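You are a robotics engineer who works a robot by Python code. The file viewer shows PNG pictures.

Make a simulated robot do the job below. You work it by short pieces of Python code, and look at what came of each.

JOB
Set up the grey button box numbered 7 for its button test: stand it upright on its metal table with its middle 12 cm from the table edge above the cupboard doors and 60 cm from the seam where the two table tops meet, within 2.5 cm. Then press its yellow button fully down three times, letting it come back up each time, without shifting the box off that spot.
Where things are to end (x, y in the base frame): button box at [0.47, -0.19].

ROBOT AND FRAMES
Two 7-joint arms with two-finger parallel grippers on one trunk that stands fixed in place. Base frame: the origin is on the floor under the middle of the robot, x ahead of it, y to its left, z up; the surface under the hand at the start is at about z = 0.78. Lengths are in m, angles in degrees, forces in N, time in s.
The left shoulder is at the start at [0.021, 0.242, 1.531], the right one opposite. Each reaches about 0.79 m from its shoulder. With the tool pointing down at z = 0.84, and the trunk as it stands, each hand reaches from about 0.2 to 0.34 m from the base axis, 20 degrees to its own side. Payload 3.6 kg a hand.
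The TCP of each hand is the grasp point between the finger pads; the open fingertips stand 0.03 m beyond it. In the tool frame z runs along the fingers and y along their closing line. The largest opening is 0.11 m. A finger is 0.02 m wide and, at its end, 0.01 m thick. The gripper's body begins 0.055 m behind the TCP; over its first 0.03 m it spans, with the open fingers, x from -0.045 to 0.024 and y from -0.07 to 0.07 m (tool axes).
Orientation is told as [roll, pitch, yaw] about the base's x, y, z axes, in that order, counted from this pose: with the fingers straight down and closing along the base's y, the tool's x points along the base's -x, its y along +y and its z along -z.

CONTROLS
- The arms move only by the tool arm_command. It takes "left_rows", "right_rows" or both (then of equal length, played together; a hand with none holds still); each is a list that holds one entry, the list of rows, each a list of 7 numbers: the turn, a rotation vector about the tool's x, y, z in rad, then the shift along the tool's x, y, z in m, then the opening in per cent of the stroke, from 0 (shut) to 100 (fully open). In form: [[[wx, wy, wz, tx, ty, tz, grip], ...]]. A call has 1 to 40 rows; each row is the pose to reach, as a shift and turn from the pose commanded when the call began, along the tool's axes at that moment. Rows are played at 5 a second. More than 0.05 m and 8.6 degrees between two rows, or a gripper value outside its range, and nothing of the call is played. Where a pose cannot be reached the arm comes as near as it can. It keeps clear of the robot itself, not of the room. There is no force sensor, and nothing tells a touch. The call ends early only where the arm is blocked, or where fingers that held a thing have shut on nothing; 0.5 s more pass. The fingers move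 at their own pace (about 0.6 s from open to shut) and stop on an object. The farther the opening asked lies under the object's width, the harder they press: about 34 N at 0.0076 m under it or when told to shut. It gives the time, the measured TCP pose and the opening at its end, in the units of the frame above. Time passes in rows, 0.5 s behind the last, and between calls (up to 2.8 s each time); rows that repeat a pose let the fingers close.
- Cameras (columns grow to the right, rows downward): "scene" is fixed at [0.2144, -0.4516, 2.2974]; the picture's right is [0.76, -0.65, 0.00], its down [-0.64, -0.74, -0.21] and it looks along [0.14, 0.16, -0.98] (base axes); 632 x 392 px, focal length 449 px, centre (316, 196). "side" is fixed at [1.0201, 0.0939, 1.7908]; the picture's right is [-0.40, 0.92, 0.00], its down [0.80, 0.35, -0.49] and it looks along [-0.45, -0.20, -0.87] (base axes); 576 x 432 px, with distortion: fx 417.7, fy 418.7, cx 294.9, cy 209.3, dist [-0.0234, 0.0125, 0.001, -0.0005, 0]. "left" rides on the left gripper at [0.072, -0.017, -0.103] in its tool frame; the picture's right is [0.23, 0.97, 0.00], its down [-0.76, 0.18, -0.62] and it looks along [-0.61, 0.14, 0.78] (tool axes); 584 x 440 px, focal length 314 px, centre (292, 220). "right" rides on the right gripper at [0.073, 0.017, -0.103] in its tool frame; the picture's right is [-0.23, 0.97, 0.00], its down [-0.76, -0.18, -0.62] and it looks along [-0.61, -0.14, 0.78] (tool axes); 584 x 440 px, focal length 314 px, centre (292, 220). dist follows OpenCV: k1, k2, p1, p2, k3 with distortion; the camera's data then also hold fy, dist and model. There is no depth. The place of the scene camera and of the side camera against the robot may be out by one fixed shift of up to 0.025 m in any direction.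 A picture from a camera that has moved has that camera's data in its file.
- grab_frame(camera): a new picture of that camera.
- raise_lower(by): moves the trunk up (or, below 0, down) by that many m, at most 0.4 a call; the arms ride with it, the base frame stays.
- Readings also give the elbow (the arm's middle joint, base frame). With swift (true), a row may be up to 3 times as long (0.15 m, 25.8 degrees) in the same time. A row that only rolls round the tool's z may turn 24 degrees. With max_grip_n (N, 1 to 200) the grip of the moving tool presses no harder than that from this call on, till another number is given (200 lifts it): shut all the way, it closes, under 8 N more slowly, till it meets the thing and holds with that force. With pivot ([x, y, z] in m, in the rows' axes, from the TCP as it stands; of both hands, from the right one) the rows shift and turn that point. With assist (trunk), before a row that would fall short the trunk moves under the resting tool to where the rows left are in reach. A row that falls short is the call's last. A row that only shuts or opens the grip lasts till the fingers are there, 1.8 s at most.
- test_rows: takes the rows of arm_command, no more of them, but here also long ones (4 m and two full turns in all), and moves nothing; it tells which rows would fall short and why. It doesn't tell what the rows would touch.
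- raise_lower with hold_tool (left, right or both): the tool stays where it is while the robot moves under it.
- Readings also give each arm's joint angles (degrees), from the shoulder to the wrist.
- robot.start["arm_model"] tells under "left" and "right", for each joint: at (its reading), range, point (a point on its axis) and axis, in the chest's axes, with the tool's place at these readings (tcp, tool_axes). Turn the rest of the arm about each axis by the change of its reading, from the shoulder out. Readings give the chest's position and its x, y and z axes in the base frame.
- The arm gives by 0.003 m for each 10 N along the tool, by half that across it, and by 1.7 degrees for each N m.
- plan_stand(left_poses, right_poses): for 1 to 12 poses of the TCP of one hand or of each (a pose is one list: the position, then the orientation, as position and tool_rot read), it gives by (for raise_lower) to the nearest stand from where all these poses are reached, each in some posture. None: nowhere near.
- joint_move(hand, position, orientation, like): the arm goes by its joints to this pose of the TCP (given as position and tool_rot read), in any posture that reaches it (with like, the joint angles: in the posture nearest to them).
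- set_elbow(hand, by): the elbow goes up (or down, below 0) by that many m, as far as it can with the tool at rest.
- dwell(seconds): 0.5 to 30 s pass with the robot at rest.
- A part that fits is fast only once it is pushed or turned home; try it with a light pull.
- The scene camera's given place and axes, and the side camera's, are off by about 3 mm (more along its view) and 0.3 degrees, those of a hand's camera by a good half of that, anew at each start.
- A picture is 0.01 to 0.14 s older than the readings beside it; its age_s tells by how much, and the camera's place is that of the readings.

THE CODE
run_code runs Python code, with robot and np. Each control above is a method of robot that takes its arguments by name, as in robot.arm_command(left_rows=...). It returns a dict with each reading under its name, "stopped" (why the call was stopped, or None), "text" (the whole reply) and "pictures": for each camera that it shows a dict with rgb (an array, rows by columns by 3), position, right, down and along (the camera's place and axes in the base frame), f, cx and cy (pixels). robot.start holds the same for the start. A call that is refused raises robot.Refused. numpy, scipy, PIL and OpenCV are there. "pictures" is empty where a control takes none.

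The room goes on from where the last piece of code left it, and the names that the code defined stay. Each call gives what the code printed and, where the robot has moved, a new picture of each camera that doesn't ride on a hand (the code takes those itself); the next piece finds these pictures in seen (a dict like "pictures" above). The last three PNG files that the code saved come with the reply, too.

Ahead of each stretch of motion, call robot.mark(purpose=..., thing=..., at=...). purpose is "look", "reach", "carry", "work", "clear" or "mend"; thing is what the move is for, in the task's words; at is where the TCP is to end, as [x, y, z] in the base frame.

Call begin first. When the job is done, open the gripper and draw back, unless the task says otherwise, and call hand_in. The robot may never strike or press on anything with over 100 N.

Request:
begin()

```text
The code runs in /workdir/runs/start0.
clock: 0.0
left_position: [0.3433, -0.0573, 1.1189]
left_tool_rot: [-0.1, 0.0, 0.0]
left_width: 0.1098
left_joint angles: [26.1, -8.8, -51.4, 82.0, 63.8, -132.1, 102.8]
left_elbow: [0.1732, 0.1729, 1.2664]
right_position: [0.2948, -0.3526, 1.1333]
right_tool_rot: [-0.1, -0.1, 0.1]
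right_width: 0.1101
right_joint angles: [14.4, 67.8, -44.0, 117.9, 84.2, -92.1, 70.4]
right_elbow: [0.0733, -0.5241, 1.404]
trunk travel left (down, up): [-0.644, 0.119]
chest position: [0.0011, 0.0, 1.5302]
chest axes: [[1.0, 0.0, -0.0036], [0.0, 1.0, 0.0002], [0.0036, -0.0002, 1.0]]
at 0 s; pictures: scene, side
```

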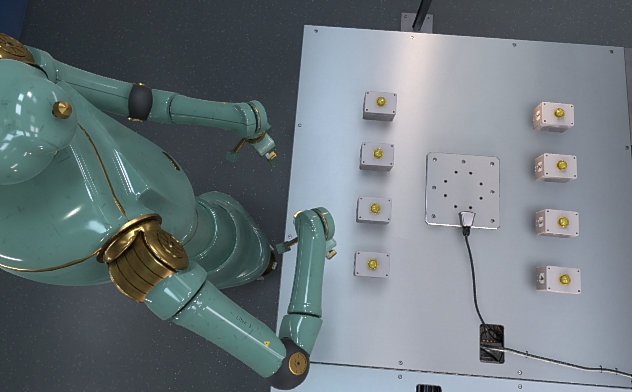

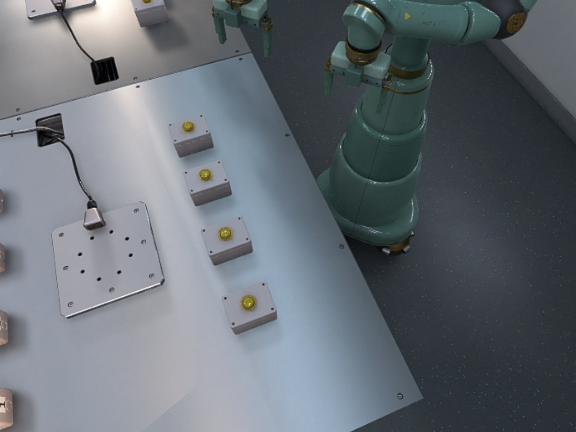

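```python
from PIL import Image
import cv2
print(robot.start.keys())
P=dict(robot.start['pictures'])
for c in ['left','right']:
    r=robot.grab_frame(camera=c); P[c]=r['pictures'][c]
for c,p in P.items():
    print(c,{k:v for k,v in p.items() if k!='rgb'})
def save(p,name,s=2,box=None):
    im=Image.fromarray(np.asarray(p['rgb']).astype('uint8'))
    if box: im=im.crop(box)
    im.resize((int(im.width*s),int(im.height*s)),Image.BICUBIC).save(name)
save(P['scene'],'scene.png',2.5)
save(P['left'],'left.png');save(P['right'],'right.png')
print(robot.start['arm_model'])
```

```text
dict_keys(['stopped', 'text', 'clock', 'left_position', 'left_tool_rot', 'left_width', 'left_joint angles', 'left_elbow', 'right_position', 'right_tool_rot', 'right_width', 'right_joint angles', 'right_elbow', 'trunk travel left (down, up)', 'chest position', 'chest axes', 'pictures', 'arm_model'])
scene {'position': array([ 0.2144, -0.4516,  2.2974]), 'right': array([ 0.7586, -0.6515,  0.    ]), 'down': array([-0.6371, -0.7418, -0.2095]), 'along': array([ 0.1365,  0.1589, -0.9778]), 'f': 449.2, 'cx': 316.0, 'cy': 196.0, 'age_s': 0.088}
right {'position': array([ 0.2222, -0.3367,  1.2374]), 'right': array([ 2.255e-01,  9.743e-01, -6.000e-04]), 'down': array([ 0.7621, -0.176 ,  0.6232]), 'along': array([ 0.607 , -0.141 , -0.7821]), 'f': 314.1, 'cx': 292.0, 'cy': 220.0, 'age_s': 0.034}
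left {'position': array([ 0.271 , -0.0749,  1.2234]), 'right': array([-2.276e-01,  9.737e-01,  2.000e-04]), 'down': array([0.7608, 0.1777, 0.6242]), 'along': array([ 0.6078,  0.1422, -0.7812]), 'f': 314.1, 'cx': 292.0, 'cy': 220.0, 'age_s': 0.034}
side {'position': array([1.0201, 0.0939, 1.7908]), 'right': array([-0.4007,  0.9162,  0.    ]), 'down': array([ 0.7963,  0.3482, -0.4947]), 'along': array([-0.4532, -0.1982, -0.8691]), 'f': 417.7, 'cx': 294.9, 'cy': 209.3, 'fy': 418.7, 'dist': array([-0.0234,  0.0125,  0.001 , -0.0005,  0.    ]), 'model': 'radial', 'age_s': 0.105}
{'left': {'at': [26.1, -8.75, -51.43, 82.04, 63.77, -132.13, 102.79], 'range': [[-66.0, 170.0], [-23.0, 147.0], [-147.0, 147.0], [2.0, 144.0], [-164.0, 164.0], [-164.0, 164.0], [-172.0, 172.0]], 'point': [[0.0196, 0.174, 0.0002], [0.0196, 0.2421, 0.0002], [0.0603, 0.2278, -0.0829], [0.1701, 0.172, -0.2656], [0.2325, 0.0982, -0.2692], [0.3427, -0.0558, -0.2193], [0.3429, -0.0558, -0.2743]], 'axis': [[0.0, -1.0, 0.0002], [0.8979, 0.0001, 0.4401], [-0.435, 0.1524, 0.8874], [-0.7439, -0.6162, -0.2588], [-0.5627, 0.7864, -0.2549], [-0.8462, 0.1916, 0.4971], [-0.0036, 0.0002, 1.0]], 'slides': [False, False, False, False, False, False, False], 'tcp': [0.3434, -0.0558, -0.4093], 'tool_axes': [[-1.0, -0.0001, -0.0035], [-0.0001, 1.0, -0.0002], [0.0036, -0.0002, -1.0]]}, 'right': {'at': [14.45, 67.77, -44.04, 117.94, 84.22, -92.14, 70.43], 'range': [[-66.0, 170.0], [-23.0, 147.0], [-147.0, 147.0], [2.0, 144.0], [-164.0, 164.0], [-164.0, 164.0], [-172.0, 172.0]], 'point': [[0.0196, -0.1733, 0.0003], [0.0196, -0.2414, 0.0003], [0.0284, -0.328, -0.034], [0.074, -0.5225, -0.1268], [0.1539, -0.4814, -0.1626], [0.2934, -0.351, -0.2058], [0.2937, -0.3511, -0.2608]], 'axis': [[0.0, -1.0, 0.0002], [-0.9683, -0.0001, -0.2497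], [0.0945, -0.9258, -0.3661], [0.5069, -0.2718, 0.8181], [0.7127, 0.6659, -0.2204], [0.8184, -0.2892, -0.4966], [0.0038, -0.0014, -1.0]], 'slides': [False, False, False, False, False, False, False], 'tcp': [0.2942, -0.3513, -0.3958], 'tool_axes': [[-1.0, -0.002, -0.0038], [-0.002, 1.0, -0.0014], [0.0038, -0.0014, -1.0]]}}
at 0 s; pictures: scene.png, left.png, right.png
```

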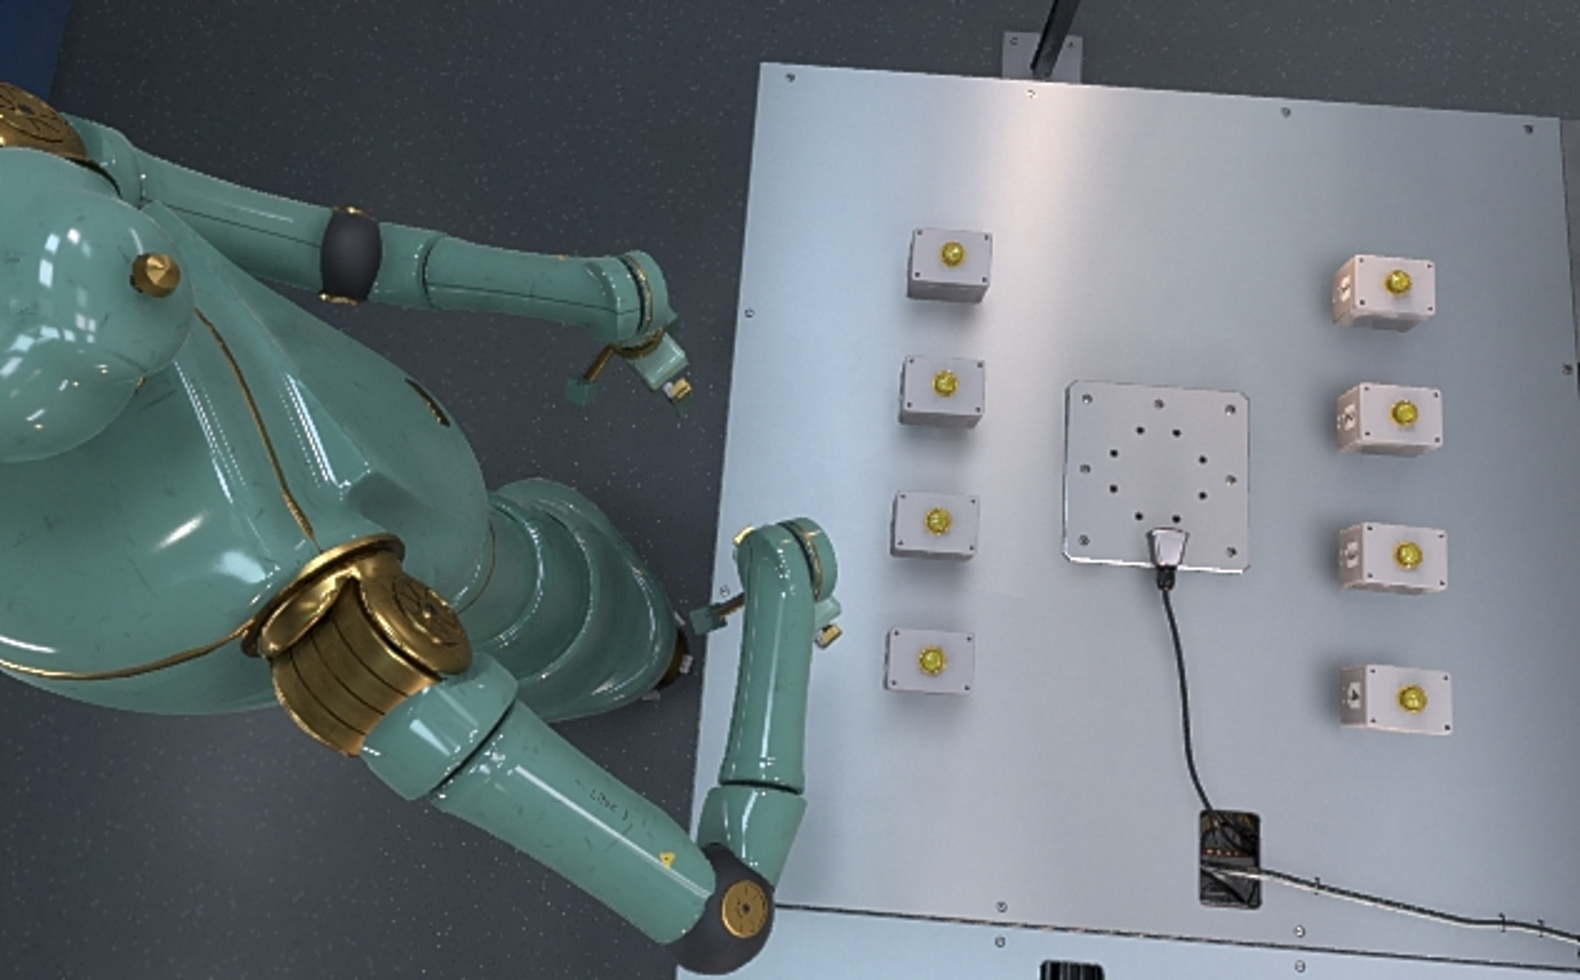

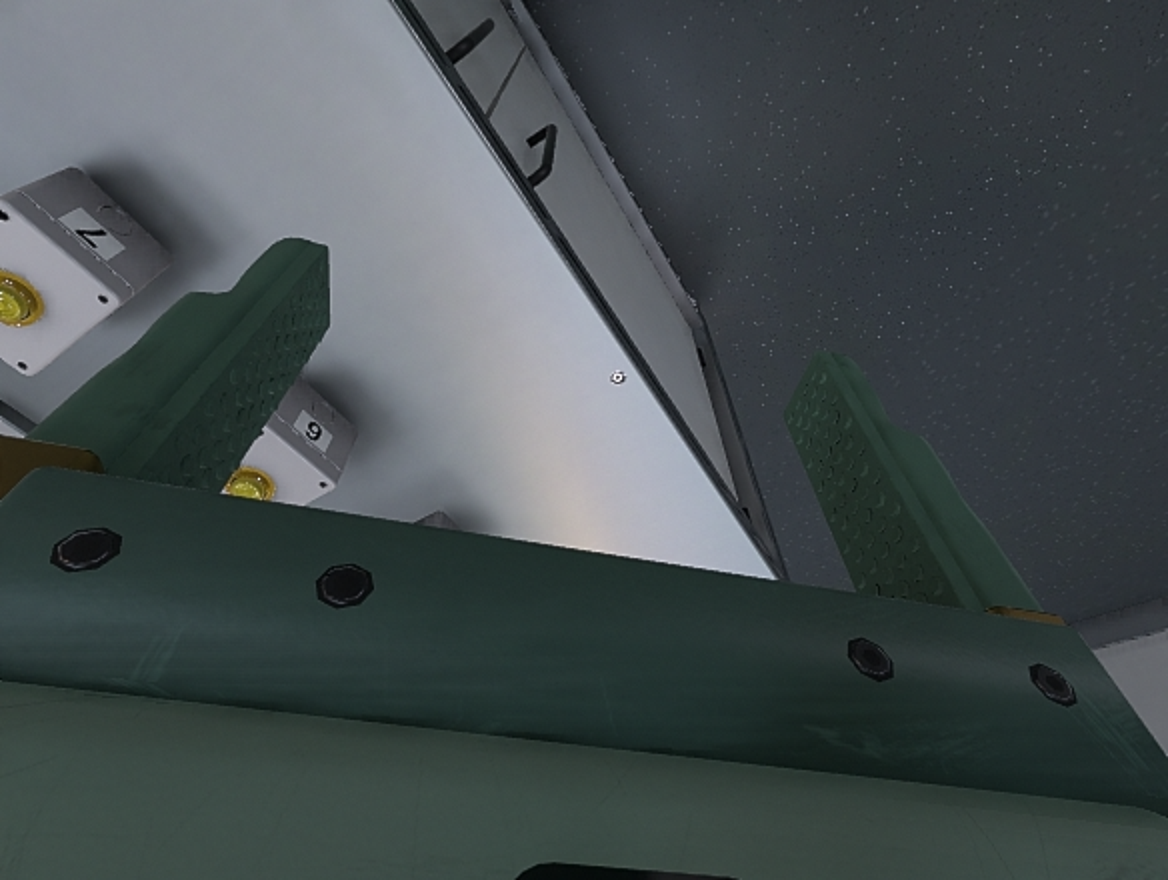

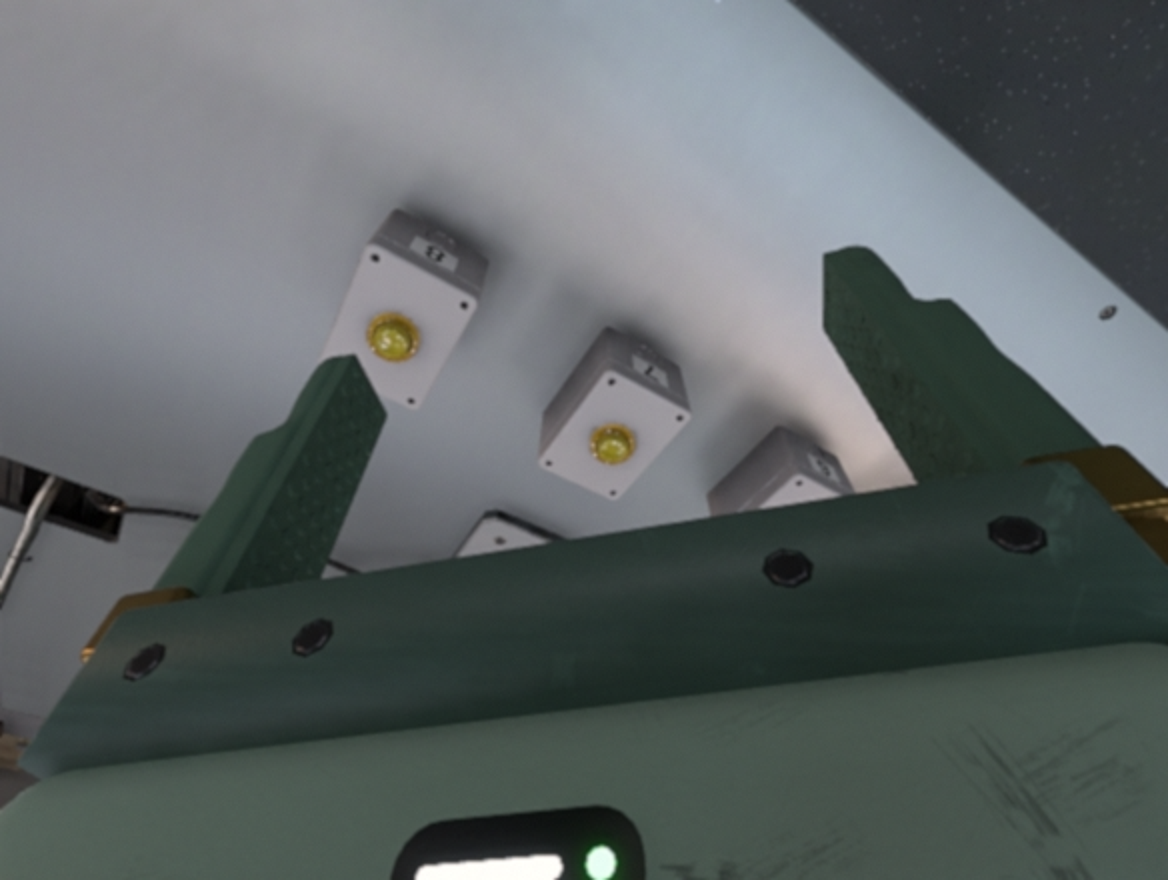

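```python
def ray(p,uv):
    u,v=uv
    if 'dist' in p:
        K=np.array([[p['f'],0,p['cx']],[0,p['fy'],p['cy']],[0,0,1]])
        x,y=cv2.undistortPoints(np.array([[[u,v]]],float),K,np.array(p['dist']))[0,0]
    else:
        x=(u-p['cx'])/p['f'];y=(v-p['cy'])/p['f']
    d=np.array(p['along'])+x*np.array(p['right'])+y*np.array(p['down'])
    return np.array(p['position']),d/np.linalg.norm(d)
def onz(p,uv,z):
    o,d=ray(p,uv); return o+d*(z-o[2])/d[2]
def proj(p,X):
    d=np.array(X)-p['position']
    c=np.array([d@p['right'],d@p['down'],d@p['along']])
    if 'dist' in p:
        K=np.array([[p['f'],0,p['cx']],[0,p['fy'],p['cy']],[0,0,1]])
        return cv2.projectPoints(c[None],np.zeros(3),np.zeros(3),K,np.array(p['dist']))[0][0,0]
    return np.array([p['cx']+p['f']*c[0]/c[2],p['cy']+p['f']*c[1]/c[2]])
def tri(obs):
    A=np.zeros((3,3));b=np.zeros(3);R=[ray(p,uv) for p,uv in obs]
    for o,d in R:
        M=np.eye(3)-np.outer(d,d);A+=M;b+=M@o
    X=np.linalg.solve(A,b)
    return X,[round(float(np.linalg.norm(np.cross(X-o,d))),4) for o,d in R]
from PIL import ImageDraw
def crop(p,box,s=8,step=10):
    im=Image.fromarray(np.asarray(p['rgb']).astype('uint8')).crop(box)
    im=im.resize((im.width*s,im.height*s),Image.BICUBIC)
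    d=ImageDraw.Draw(im)
    for u in range((box[0]//step+1)*step,box[2],step):
        x=(u-box[0]+.5)*s; d.line([(x,0),(x,8)],fill='red'); d.text((x+2,8),str(u),fill='red')
    for v in range((box[1]//step+1)*step,box[3],step):
        y=(v-box[1]+.5)*s; d.line([(0,y),(8,y)],fill='red'); d.text((10,y-4),str(v),fill='red')
    return im
def row(ims,name):
    W=sum(i.width for i in ims);H=max(i.height for i in ims)
    o=Image.new('RGB',(W,H));x=0
    for i in ims:o.paste(i,(x,0));x+=i.width
    o.save(name)
row([crop(P['scene'],(345,180,405,240),12),crop(P['side'],(175,150,245,215),11)],'a.png')
row([crop(P['right'],(255,150,360,260),8),crop(P['left'],(0,75,100,195),7)],'b.png')
save(P['side'],'side.png',2.5)
```

```text
at 0 s; pictures: a.png, b.png, side.png
```

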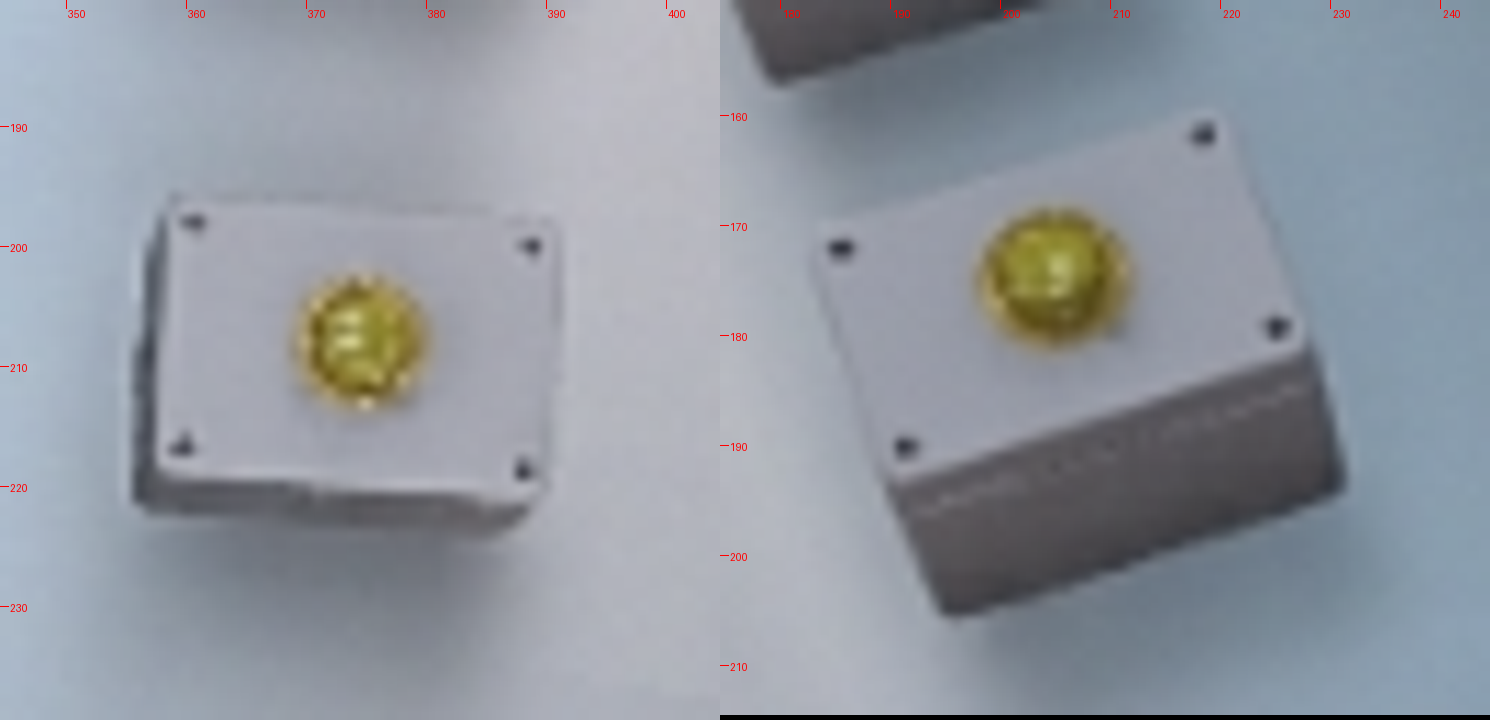

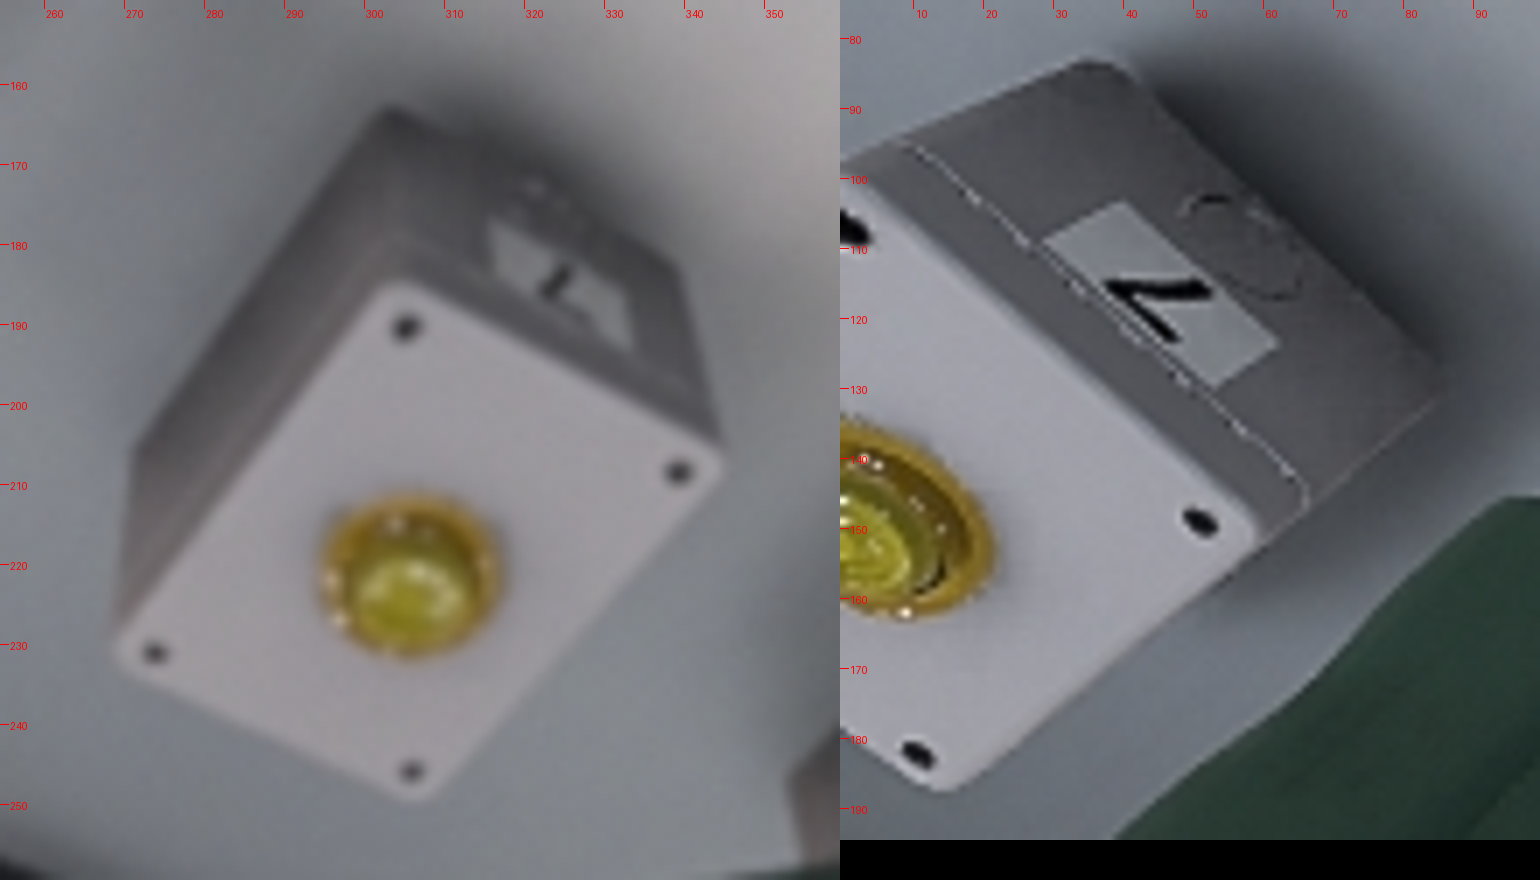

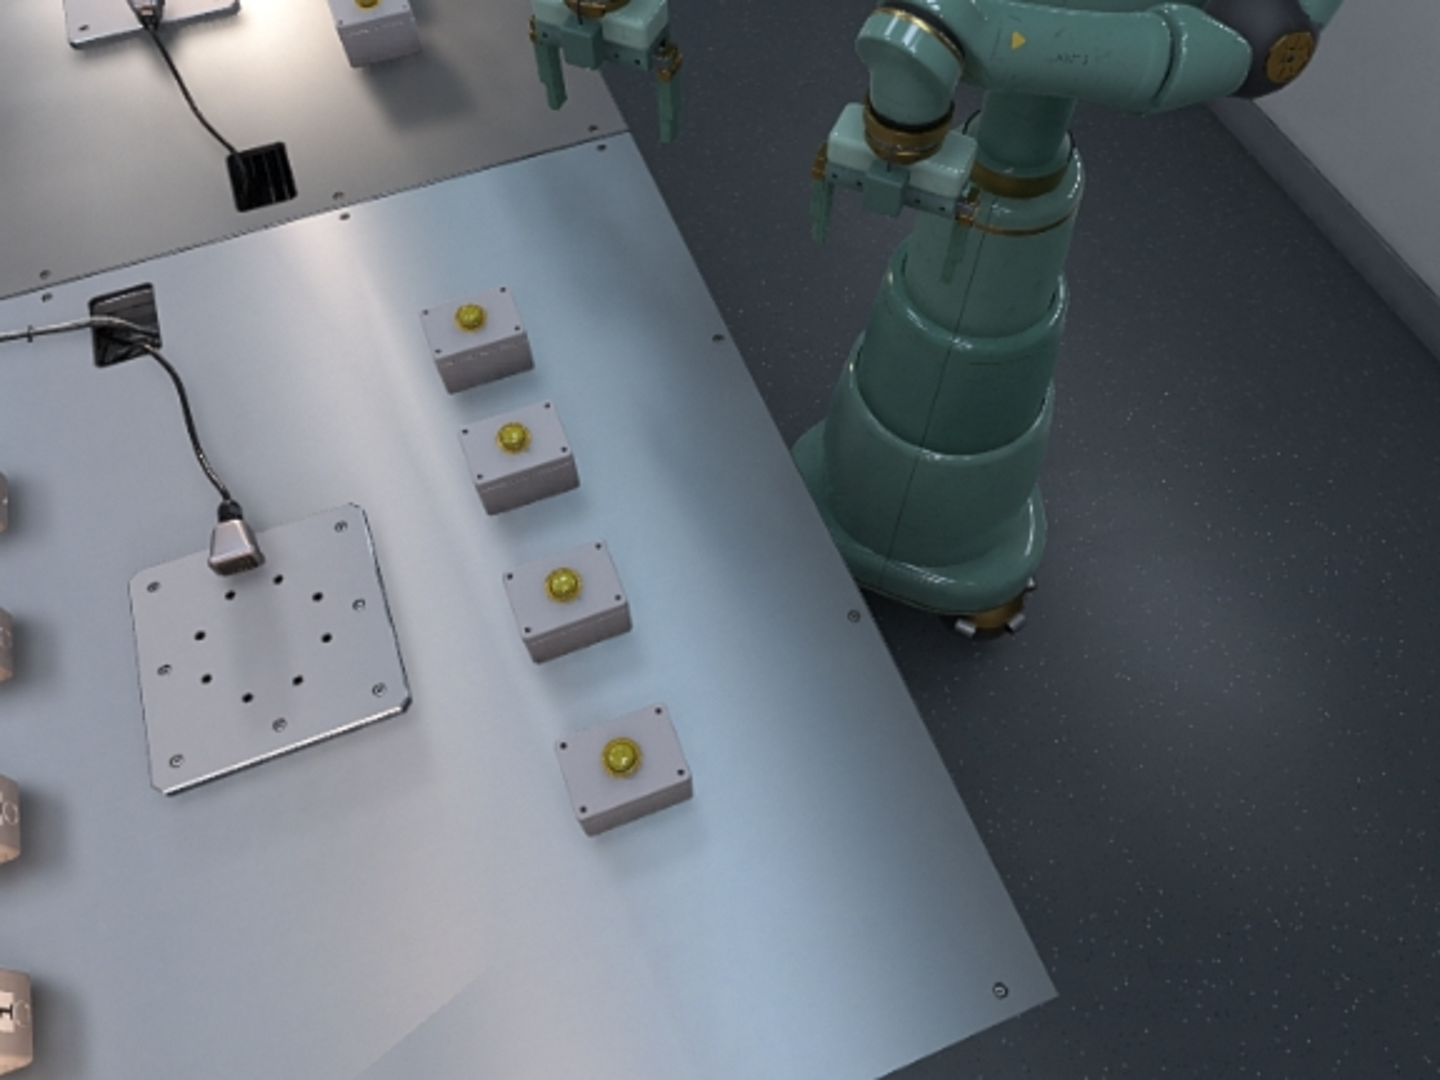

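```python
np.set_printoptions(precision=4,suppress=True)
O={'FN':dict(scene=(360.6,198.0),side=(225.1,179.2),right=(339.3,208.4),left=(51,149)),
'BN':dict(scene=(388.8,199.9),side=(191.4,190.1),right=(305.9,245.8),left=(10.7,182.2)),
'FS':dict(scene=(359.6,216.6),side=(218.4,161.7),right=(305.2,190.3),left=(1.3,107.0)),
'BS':dict(scene=(388.1,218.6),side=(185.5,172.0),right=(273.8,231.0)),
'screw1':dict(scene=(724/2.5-.5,591/2.5-.5),side=(717.5/2.5-.5,338/2.5-.5)),
'screw2':dict(scene=(749/2.5-.5,313.5/2.5-.5),side=(853.5/2.5-.5,616/2.5-.5),right=(1107/2-.5,312/2-.5),left=(617.5/2-.5,377.5/2-.5)),
'screw3':dict(scene=(790/2.5-.5,77/2.5-.5),side=(1000/2.5-.5,990/2.5-.5)),
'corner':dict(scene=(761/2.5-.5,62/2.5-.5),side=(1058/2.5-.5,995/2.5-.5)),
'screwseam':dict(scene=(1001.5/2.5-.5,907/2.5-.5),side=(344/2.5-.5,216/2.5-.5)),
'screwseam2':dict(scene=(1000/2.5-.5,942/2.5-.5),side=(338/2.5-.5,195.5/2.5-.5)),
'screwseam3':dict(scene=(1299.5/2.5-.5,931/2.5-.5),side=(47/2.5-.5,297/2.5-.5)),
'screwseam4':dict(scene=(1300/2.5-.5,967/2.5-.5),side=(44.5/2.5-.5,274/2.5-.5)),
'btn':dict(scene=(374.8,207.6),side=(204.6,173.5),right=(306,225))}
T={}
for k,o in O.items():
    a=tri([(P[c],o[c]) for c in ('scene','side')]);T[k]=a[0]
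    print(k,a, tri([(P[c],o[c]) for c in ('left','right')]) if 'left' in o else '')
for k in ['FN','BN','FS','BS']: print(k,onz(P['right'],O[k]['right'],0.84))
```

```text
FN (array([ 0.5235, -0.3218,  0.8622]), [0.0044, 0.0044]) (array([ 0.5129, -0.331 ,  0.8566]), [0.0007, 0.0007])
BN (array([ 0.5893, -0.3865,  0.8625]), [0.0046, 0.0046]) (array([ 0.5774, -0.3954,  0.8571]), [0.0012, 0.0012])
FS (array([ 0.4801, -0.3658,  0.8624]), [0.0047, 0.0047]) (array([ 0.469 , -0.3745,  0.8568]), [0.0004, 0.0004])
BS (array([ 0.5458, -0.4305,  0.8626]), [0.0047, 0.0047]) 
screw1 (array([ 0.269 , -0.2571,  0.7961]), [0.0051, 0.0051]) 
screw2 (array([0.5492, 0.0242, 0.7913]), [0.0042, 0.0042]) (array([0.5424, 0.0166, 0.7811]), [0.0005, 0.0005])
screw3 (array([0.8361, 0.2698, 0.7904]), [0.0038, 0.0038]) 
corner (array([0.8196, 0.3179, 0.789 ]), [0.0033, 0.0033]) 
screwseam (array([ 0.2786, -0.7938,  0.7972]), [0.0055, 0.0055]) 
screwseam2 (array([ 0.249 , -0.8237,  0.7964]), [0.0059, 0.0059]) 
screwseam3 (array([ 0.5452, -1.0604,  0.7952]), [0.0056, 0.0056]) 
screwseam4 (array([ 0.5154, -1.0913,  0.7942]), [0.0061, 0.0061]) 
btn (array([ 0.5349, -0.376 ,  0.8726]), [0.0043, 0.0043]) 
FN [ 0.5246 -0.3307  0.84  ]
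BN [ 0.5917 -0.3978  0.84  ]
FS [ 0.4794 -0.3761  0.84  ]
BS [ 0.5466 -0.4431  0.84  ]
at 0 s; pictures: none, as the robot has not moved
```

```python
from scipy.spatial.transform import Rotation as Rot, Slerp
R0=np.diag([-1.,1,-1])
def Rof(rpy): return Rot.from_euler('xyz',rpy,degrees=True).as_matrix()@R0
poses=[[0.523,-0.385,0.83,0,0,-45],[0.523,-0.385,0.97,0,0,-45],[0.47,-0.19,0.83,0,0,-45],[0.47,-0.19,0.98,0,0,-45],[0.44,-0.29,0.86,0,0,-45]]
r=robot.plan_stand(right_poses=poses);print(r['text'])
r=robot.plan_stand(right_poses=[[0.55,-0.405,0.81,0,0,-45]]+poses);print(r['text'])
# box outline
for c,pts in dict(right=[(302.5,183.5),(346,206.5),(306.5,251),(268,231.5)],left=[(60.5,151),(14,189)]).items():
    print(c,[onz(P[c],p,0.857) for p in pts])
sh=np.array([-0.011,-0.009,-0.0055])
for k,(a,b) in {'8':((932,660),(471,317)),'6':((945,383),(563,583)),'5':((953,254),(622,756))}.items():
    print(k,tri([(P['scene'],np.array(a)/2.5-.5),(P['side'],np.array(b)/2.5-.5)])[0]+sh)
for p in [(420/2,50/2),(600/2,305/2),(760/2,548/2)]: print('edgeL',onz(P['left'],p,0.781))
for p in [(790/2,0),(1168/2,325/2)]: print('edgeR',onz(P['right'],p,0.781))
```

```text
by: -0.4
by: -0.5
right [array([ 0.4563, -0.3759,  0.857 ]), array([ 0.5104, -0.3207,  0.857 ]), array([ 0.5878, -0.3966,  0.857 ]), array([ 0.5317, -0.4479,  0.857 ])]
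left [array([ 0.5137, -0.32  ,  0.857 ]), array([ 0.5901, -0.3953,  0.857 ])]
8 [ 0.3984 -0.5125  0.8635]
6 [ 0.656  -0.2534  0.8641]
5 [ 0.7881 -0.1234  0.8617]
edgeL [ 0.3448 -0.1591  0.781 ]
edgeL [ 0.4829 -0.0126  0.781 ]
edgeL [0.7141 0.2176 0.781 ]
edgeR [ 0.2773 -0.2237  0.781 ]
edgeR [0.5668 0.0689 0.781 ]
at 0 s; pictures: scene, side
```

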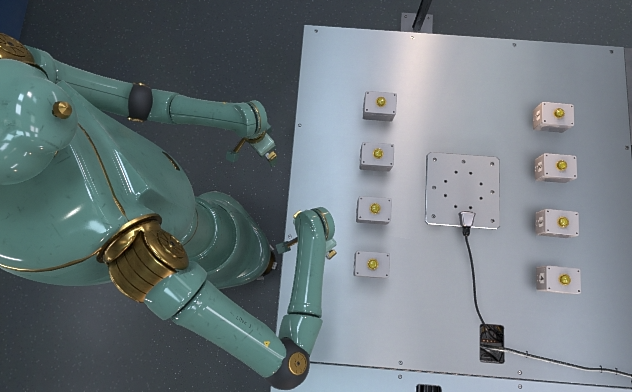

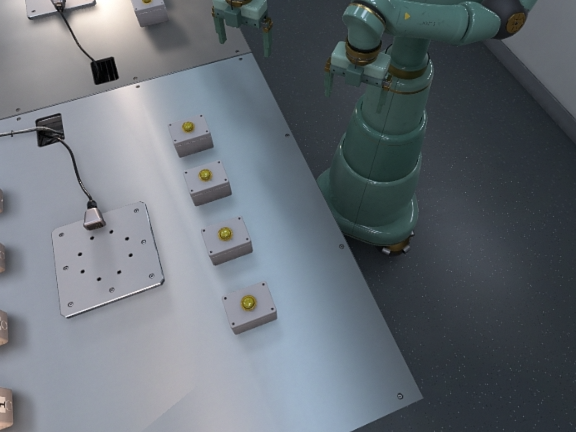

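```python
for p in poses+[[0.523,-0.385,0.84,0,0,-45],[0.523,-0.385,0.835,0,-10,-45],[0.523,-0.385,0.835,0,-20,-45],[0.47,-0.19,0.835,0,-20,-45],[0.47,-0.19,0.9,0,0,-45]]:
    print(p,robot.plan_stand(right_poses=[p])['text'])
AM=robot.start['arm_model']
def fk(h,q):
    m=AM[h];R=np.eye(3);t=np.zeros(3);pts=[]
    for a0,a,p,ax in zip(m['at'],q,m['point'],m['axis']):
        p=np.array(p);ax=np.array(ax)/np.linalg.norm(ax)
        pts.append(R@p+t)
        Ri=Rot.from_rotvec(ax*np.radians(a-a0)).as_matrix()
        t=R@(p-Ri@p)+t;R=R@Ri
    return R@np.array(m['tcp'])+t,R@np.array(m['tool_axes']).T,np.array(pts)
q=np.array(AM['right']['at'])
for e in [2,15,30,45,60,90]:
    q2=q.copy();q2[3]=e;pts=fk('right',q2)[2];print(e,np.linalg.norm(pts[5]-pts[1]))
cmd={h:(np.array(robot.start[h+'_position']),Rof(robot.start[h+'_tool_rot'])) for h in('left','right')}
def rel(h,p,R,g):
    p0,Rc=cmd[h]
    return [float(x) for x in list(Rot.from_matrix(Rc.T@R).as_rotvec())+list(Rc.T@(np.array(p)-p0))+[g]]
r=robot.test_rows(right_rows=[[rel('right',[0.523,-0.385,0.97],Rof([0,0,-45]),100),rel('right',[0.523,-0.385,0.835],Rof([0,0,-45]),100)]]);print(r['text'])
for dz in [0.22,0.26,0.3,0.35]:
    r=robot.test_rows(right_rows=[[rel('right',np.array(p)+[0,0,dz],Rof([0,0,-45]),100) for p in ([0.523,-0.385,0.95],[0.523,-0.385,0.83],[0.523,-0.385,0.87],[0.47,-0.19,0.87],[0.47,-0.19,0.83],[0.47,-0.19,0.98])]]);print(dz,r['text'])
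```

```text
[0.523, -0.385, 0.83, 0, 0, -45] by: -0.4
[0.523, -0.385, 0.97, 0, 0, -45] by: -0.4
[0.47, -0.19, 0.83, 0, 0, -45] by: -0.3
[0.47, -0.19, 0.98, 0, 0, -45] by: -0.2
[0.44, -0.29, 0.86, 0, 0, -45] by: -0.3
[0.523, -0.385, 0.84, 0, 0, -45] by: -0.4
[0.523, -0.385, 0.835, 0, -10, -45] by: -0.4
[0.523, -0.385, 0.835, 0, -20, -45] by: -0.3
[0.47, -0.19, 0.835, 0, -20, -45] by: -0.3
[0.47, -0.19, 0.9, 0, 0, -45] by: -0.3
2 0.6008163366873481
15 0.6023788329688207
30 0.5945773673608595
45 0.5766193405526278
60 0.5488136613104382
90 0.46573679008327185
right hand would fall short: row 1, 2 (row 1: the arm is stretched; short by 0.039 m and 6.0 degrees; the last pose is in reach with the trunk moved by -0.25 m; with assist the robot looks for a place from which the rows are in reach)
0.22 every row is in reach
0.26 every row is in reach
0.3 every row is in reach
0.35 every row is in reach
at 0 s; pictures: scene, side
```

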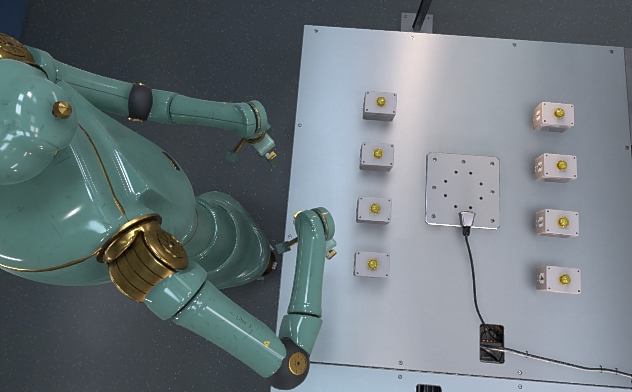

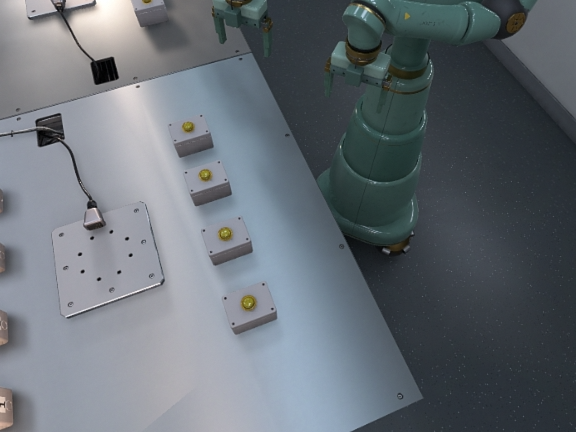

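```python
from scipy.interpolate import splprep,splev
def ease(n):
    s=np.arange(1,n+1)/n; return 0.5-0.5*np.cos(np.pi*s)
def line(h,p1,R1,n,g0,g1=None):
    p0,Rc=cmd[h]; g1=g0 if g1 is None else g1
    sl=Slerp([0,1],Rot.from_matrix([Rc,R1]))
    return [(p0+(np.array(p1)-p0)*s,sl(min(s,1)).as_matrix(),g0+(g1-g0)*s) for s in ease(n)]
def play(test=False,**kw):
    a={k:v for k,v in kw.items() if k not in('left','right')}
    for h in('left','right'):
        if h in kw: a[h+'_rows']=[[rel(h,*x) for x in kw[h]]]
    if test: return robot.test_rows(**a)
    r=robot.arm_command(**a)
    for h in('left','right'):
        if h in kw:
            cmd[h]=(np.array(kw[h][-1][0]),kw[h][-1][1]) if not r['stopped'] else (np.array(r[h+'_position']),Rof(r[h+'_tool_rot']))
    return r
Rg=Rof([0,0,-45])
A=line('right',[0.523,-0.385,1.22],Rg,10,100);B=line('left',[0.32,0.10,1.119],cmd['left'][1],10,100)
t=play(test=True,right=A,left=B)['text'];print(t)
if 'short' not in t:
    robot.mark(purpose='reach',thing='grey button box numbered 7',at=[0.523,-0.385,0.95])
    r=play(right=A,left=B);print(r['text'])
    if not r['stopped']:
        H1=robot.grab_frame(camera='right')['pictures']['right']
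        r=robot.raise_lower(by=-0.27);print(r['text'])
        H2=robot.grab_frame(camera='right')['pictures']['right']
        save(H1,'h1.png');save(H2,'h2.png')
```

```text
every row is in reach
clock: 2.5
left_position: [0.3197, 0.1018, 1.1221]
left_tool_rot: [-0.1, 0.0, 0.0]
left_width: 0.1098
left_joint angles: [14.0, 13.0, -40.1, 109.3, 76.7, -143.5, 102.0]
left_elbow: [0.1169, 0.2959, 1.2364]
right_position: [0.5224, -0.383, 1.2174]
right_tool_rot: [-0.4, 0.1, -44.9]
right_width: 0.1101
right_joint angles: [54.8, 40.3, -46.8, 65.5, 97.3, -116.2, 97.6]
right_elbow: [0.2387, -0.4259, 1.3987]
left joints allow a turn about the tool's z of: [280.0, -80.0]
right joints allow a turn about the tool's z of: [70.0, -270.0]
trunk travel left (down, up): [-0.644, 0.119]
chest position: [0.0012, 0.0001, 1.5302]
chest axes: [[1.0, 0.0, -0.0037], [0.0, 1.0, 0.0002], [0.0037, -0.0002, 1.0]]
clock: 6.4
left_position: [0.3202, 0.1008, 0.8505]
left_tool_rot: [-0.1, 0.0, 0.0]
left_width: 0.1098
left_joint angles: [31.8, 26.8, -62.1, 114.8, 81.8, -127.1, 112.7]
left_elbow: [0.1926, 0.36, 1.0048]
right_position: [0.5228, -0.383, 0.9507]
right_tool_rot: [-0.2, -0.1, -45.0]
right_width: 0.1101
right_joint angles: [59.1, 48.4, -53.3, 77.2, 102.7, -112.9, 102.7]
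right_elbow: [0.2429, -0.4611, 1.142]
trunk travel left (down, up): [-0.374, 0.389]
chest position: [0.0335, 0.0008, 1.2608]
chest axes: [[0.996, 0.0, -0.0895], [0.0, 1.0, 0.0001], [0.0895, -0.0001, 0.996]]
at 6 s; pictures: scene, side, h1.png, h2.png
```

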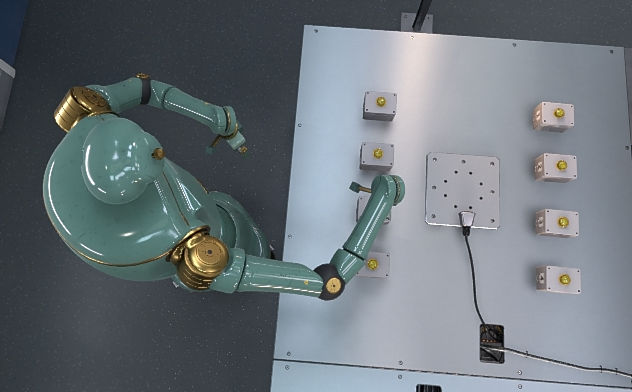

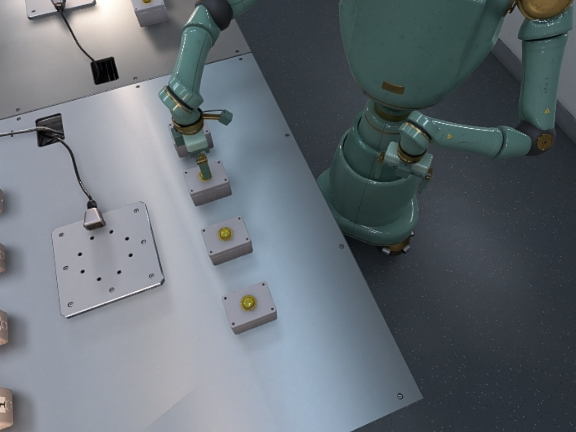

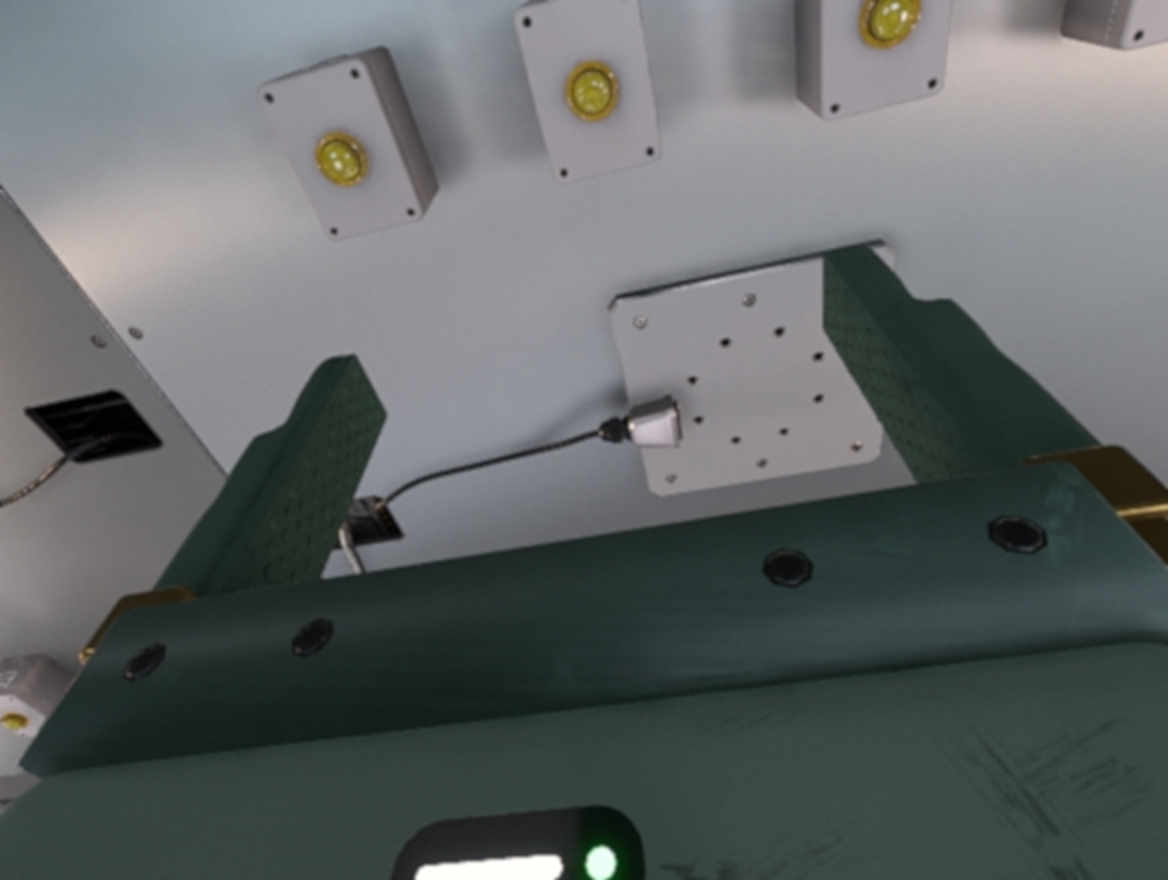

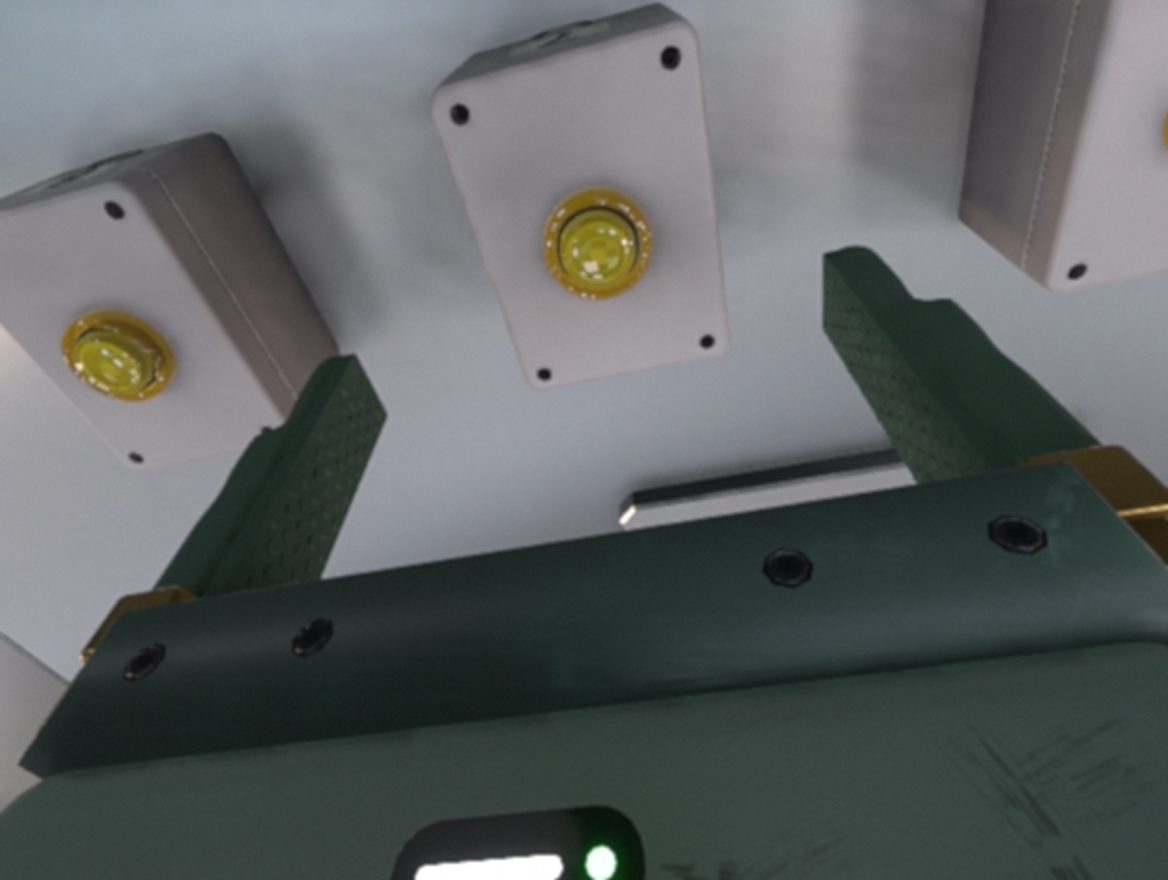

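```python
def dark(p,uv,w=5):
    g=np.asarray(p['rgb']).astype(float).mean(2);u,v=int(round(uv[0])),int(round(uv[1]))
    u0=max(u-w,0);v0=max(v-w,0)
    s=g[v0:v+w+1,u0:u+w+1];th=(np.percentile(s,85)+s.min())/2;m=np.clip(th-s,0,None)
    yy,xx=np.mgrid[:s.shape[0],:s.shape[1]]
    return np.array([u0+(m*xx).sum()/m.sum(),v0+(m*yy).sum()/m.sum()])
h=lambda a:np.array(a)/2-.5
o2=dict(FS=(459.5,114),FN=(670.5,57.5),BS=(544,374),BN=(707.5,342))
o1=dict(FS=(527,21.5),BS=(563.5,173),BN=(650,151.5))
S={}
for k in o2:
    obs=[(H2,dark(H2,h(o2[k]),7)),(P['right'],O[k]['right'])]
    if k in o1: obs.append((H1,dark(H1,h(o1[k]),4)))
    if 'left' in O[k]: obs.append((P['left'],O[k]['left']))
    S[k]=tri(obs)[0];print(k,tri(obs),tri(obs[:2]),onz(H2,obs[0][1],0.857))
C=np.mean(list(S.values()),0);print(C)
d=S['BN']+S['BS']-S['FN']-S['FS'];print(np.degrees(np.arctan2(d[1],d[0])))
tt=np.array([1,1,0])/2**.5;nn=np.array([1,-1,0])/2**.5
for p in [(470,220),(712,180),(630,368),(570,51)]:
    X=onz(H2,h(p),0.857);print('side',(X-C)@tt,(X-C)@nn)
for p in [(545,245),(652,240),(597,186),(598,299)]:
    X=onz(H2,h(p),0.86);print('collar',(X-C)@tt,(X-C)@nn)
for p in [(560,250),(637,243)]:
    X=onz(H2,h(p),0.866);print('btn',(X-C)@tt,(X-C)@nn)
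print('seam',[onz(H1,h(p),0.781)@tt for p in [(2,188),(120,338),(222,470)]],np.array([.47,-.19,0])@tt)
print('edge',[np.array(p)@nn[:2] for p in [(0.2773,-0.2237),(0.5668,0.0689),(0.4829,-0.0126)]],np.array([.47,-.19,0])@nn)
row([crop(H2,(260,85,340,160),8),crop(H2,(20,140,100,215),8)],'a.png')
row([crop(P['left'],(100,215,160,260),12),crop(P['left'],(0,120,50,175),12)],'b.png')
L=robot.grab_frame(camera='left')['pictures']['left'];save(L,'l.png')
```

```text
FS (array([ 0.4727, -0.3755,  0.8523]), [0.0024, 0.0012, 0.0007, 0.0027]) (array([ 0.4747, -0.3756,  0.8474]), [0.0002, 0.0002]) [ 0.4752 -0.3733  0.857 ]
FN (array([ 0.5161, -0.3317,  0.8535]), [0.002, 0.0016, 0.0017]) (array([ 0.5189, -0.331 ,  0.8475]), [0.0003, 0.0003]) [ 0.5174 -0.3309  0.857 ]
BS (array([ 0.5392, -0.4406,  0.8496]), [0.001, 0.0003, 0.0007]) (array([ 0.5404, -0.4413,  0.848 ]), [0.0004, 0.0004]) [ 0.5382 -0.4364  0.857 ]
BN (array([ 0.5806, -0.3958,  0.8546]), [0.0015, 0.0019, 0.0009, 0.002]) (array([ 0.5849, -0.397 ,  0.8476]), [0.0004, 0.0004]) [ 0.5806 -0.3939  0.857 ]
[ 0.5272 -0.3859  0.8525]
-44.61622010349377
side -0.03536404689977997 -0.01669798379483985
side 0.039551352899374975 -0.011515000860993323
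side 0.0033299159360190727 0.04799933009588492
side 0.006053032679728622 -0.053426047228821535
collar -0.014206698364178776 -0.004729204854064735
collar 0.01893945458657293 0.0013680157113624824
collar 0.005675767967158413 -0.018565457424826695
collar -0.0019030298310057717 0.017126726323484123
btn -0.009213298408405133 -0.0043493157911260695
btn 0.014225591275730557 -0.0011293720953708655
seam [np.float64(-0.39977274637931365), np.float64(-0.3992645039881767), np.float64(-0.40072316363446847)] 0.19798989873223324
edge [np.float64(0.3542604973744603), np.float64(0.352068466352782), np.float64(0.35037141007793426)] 0.46669047558312127
at 6 s; pictures: a.png, b.png, l.png
```

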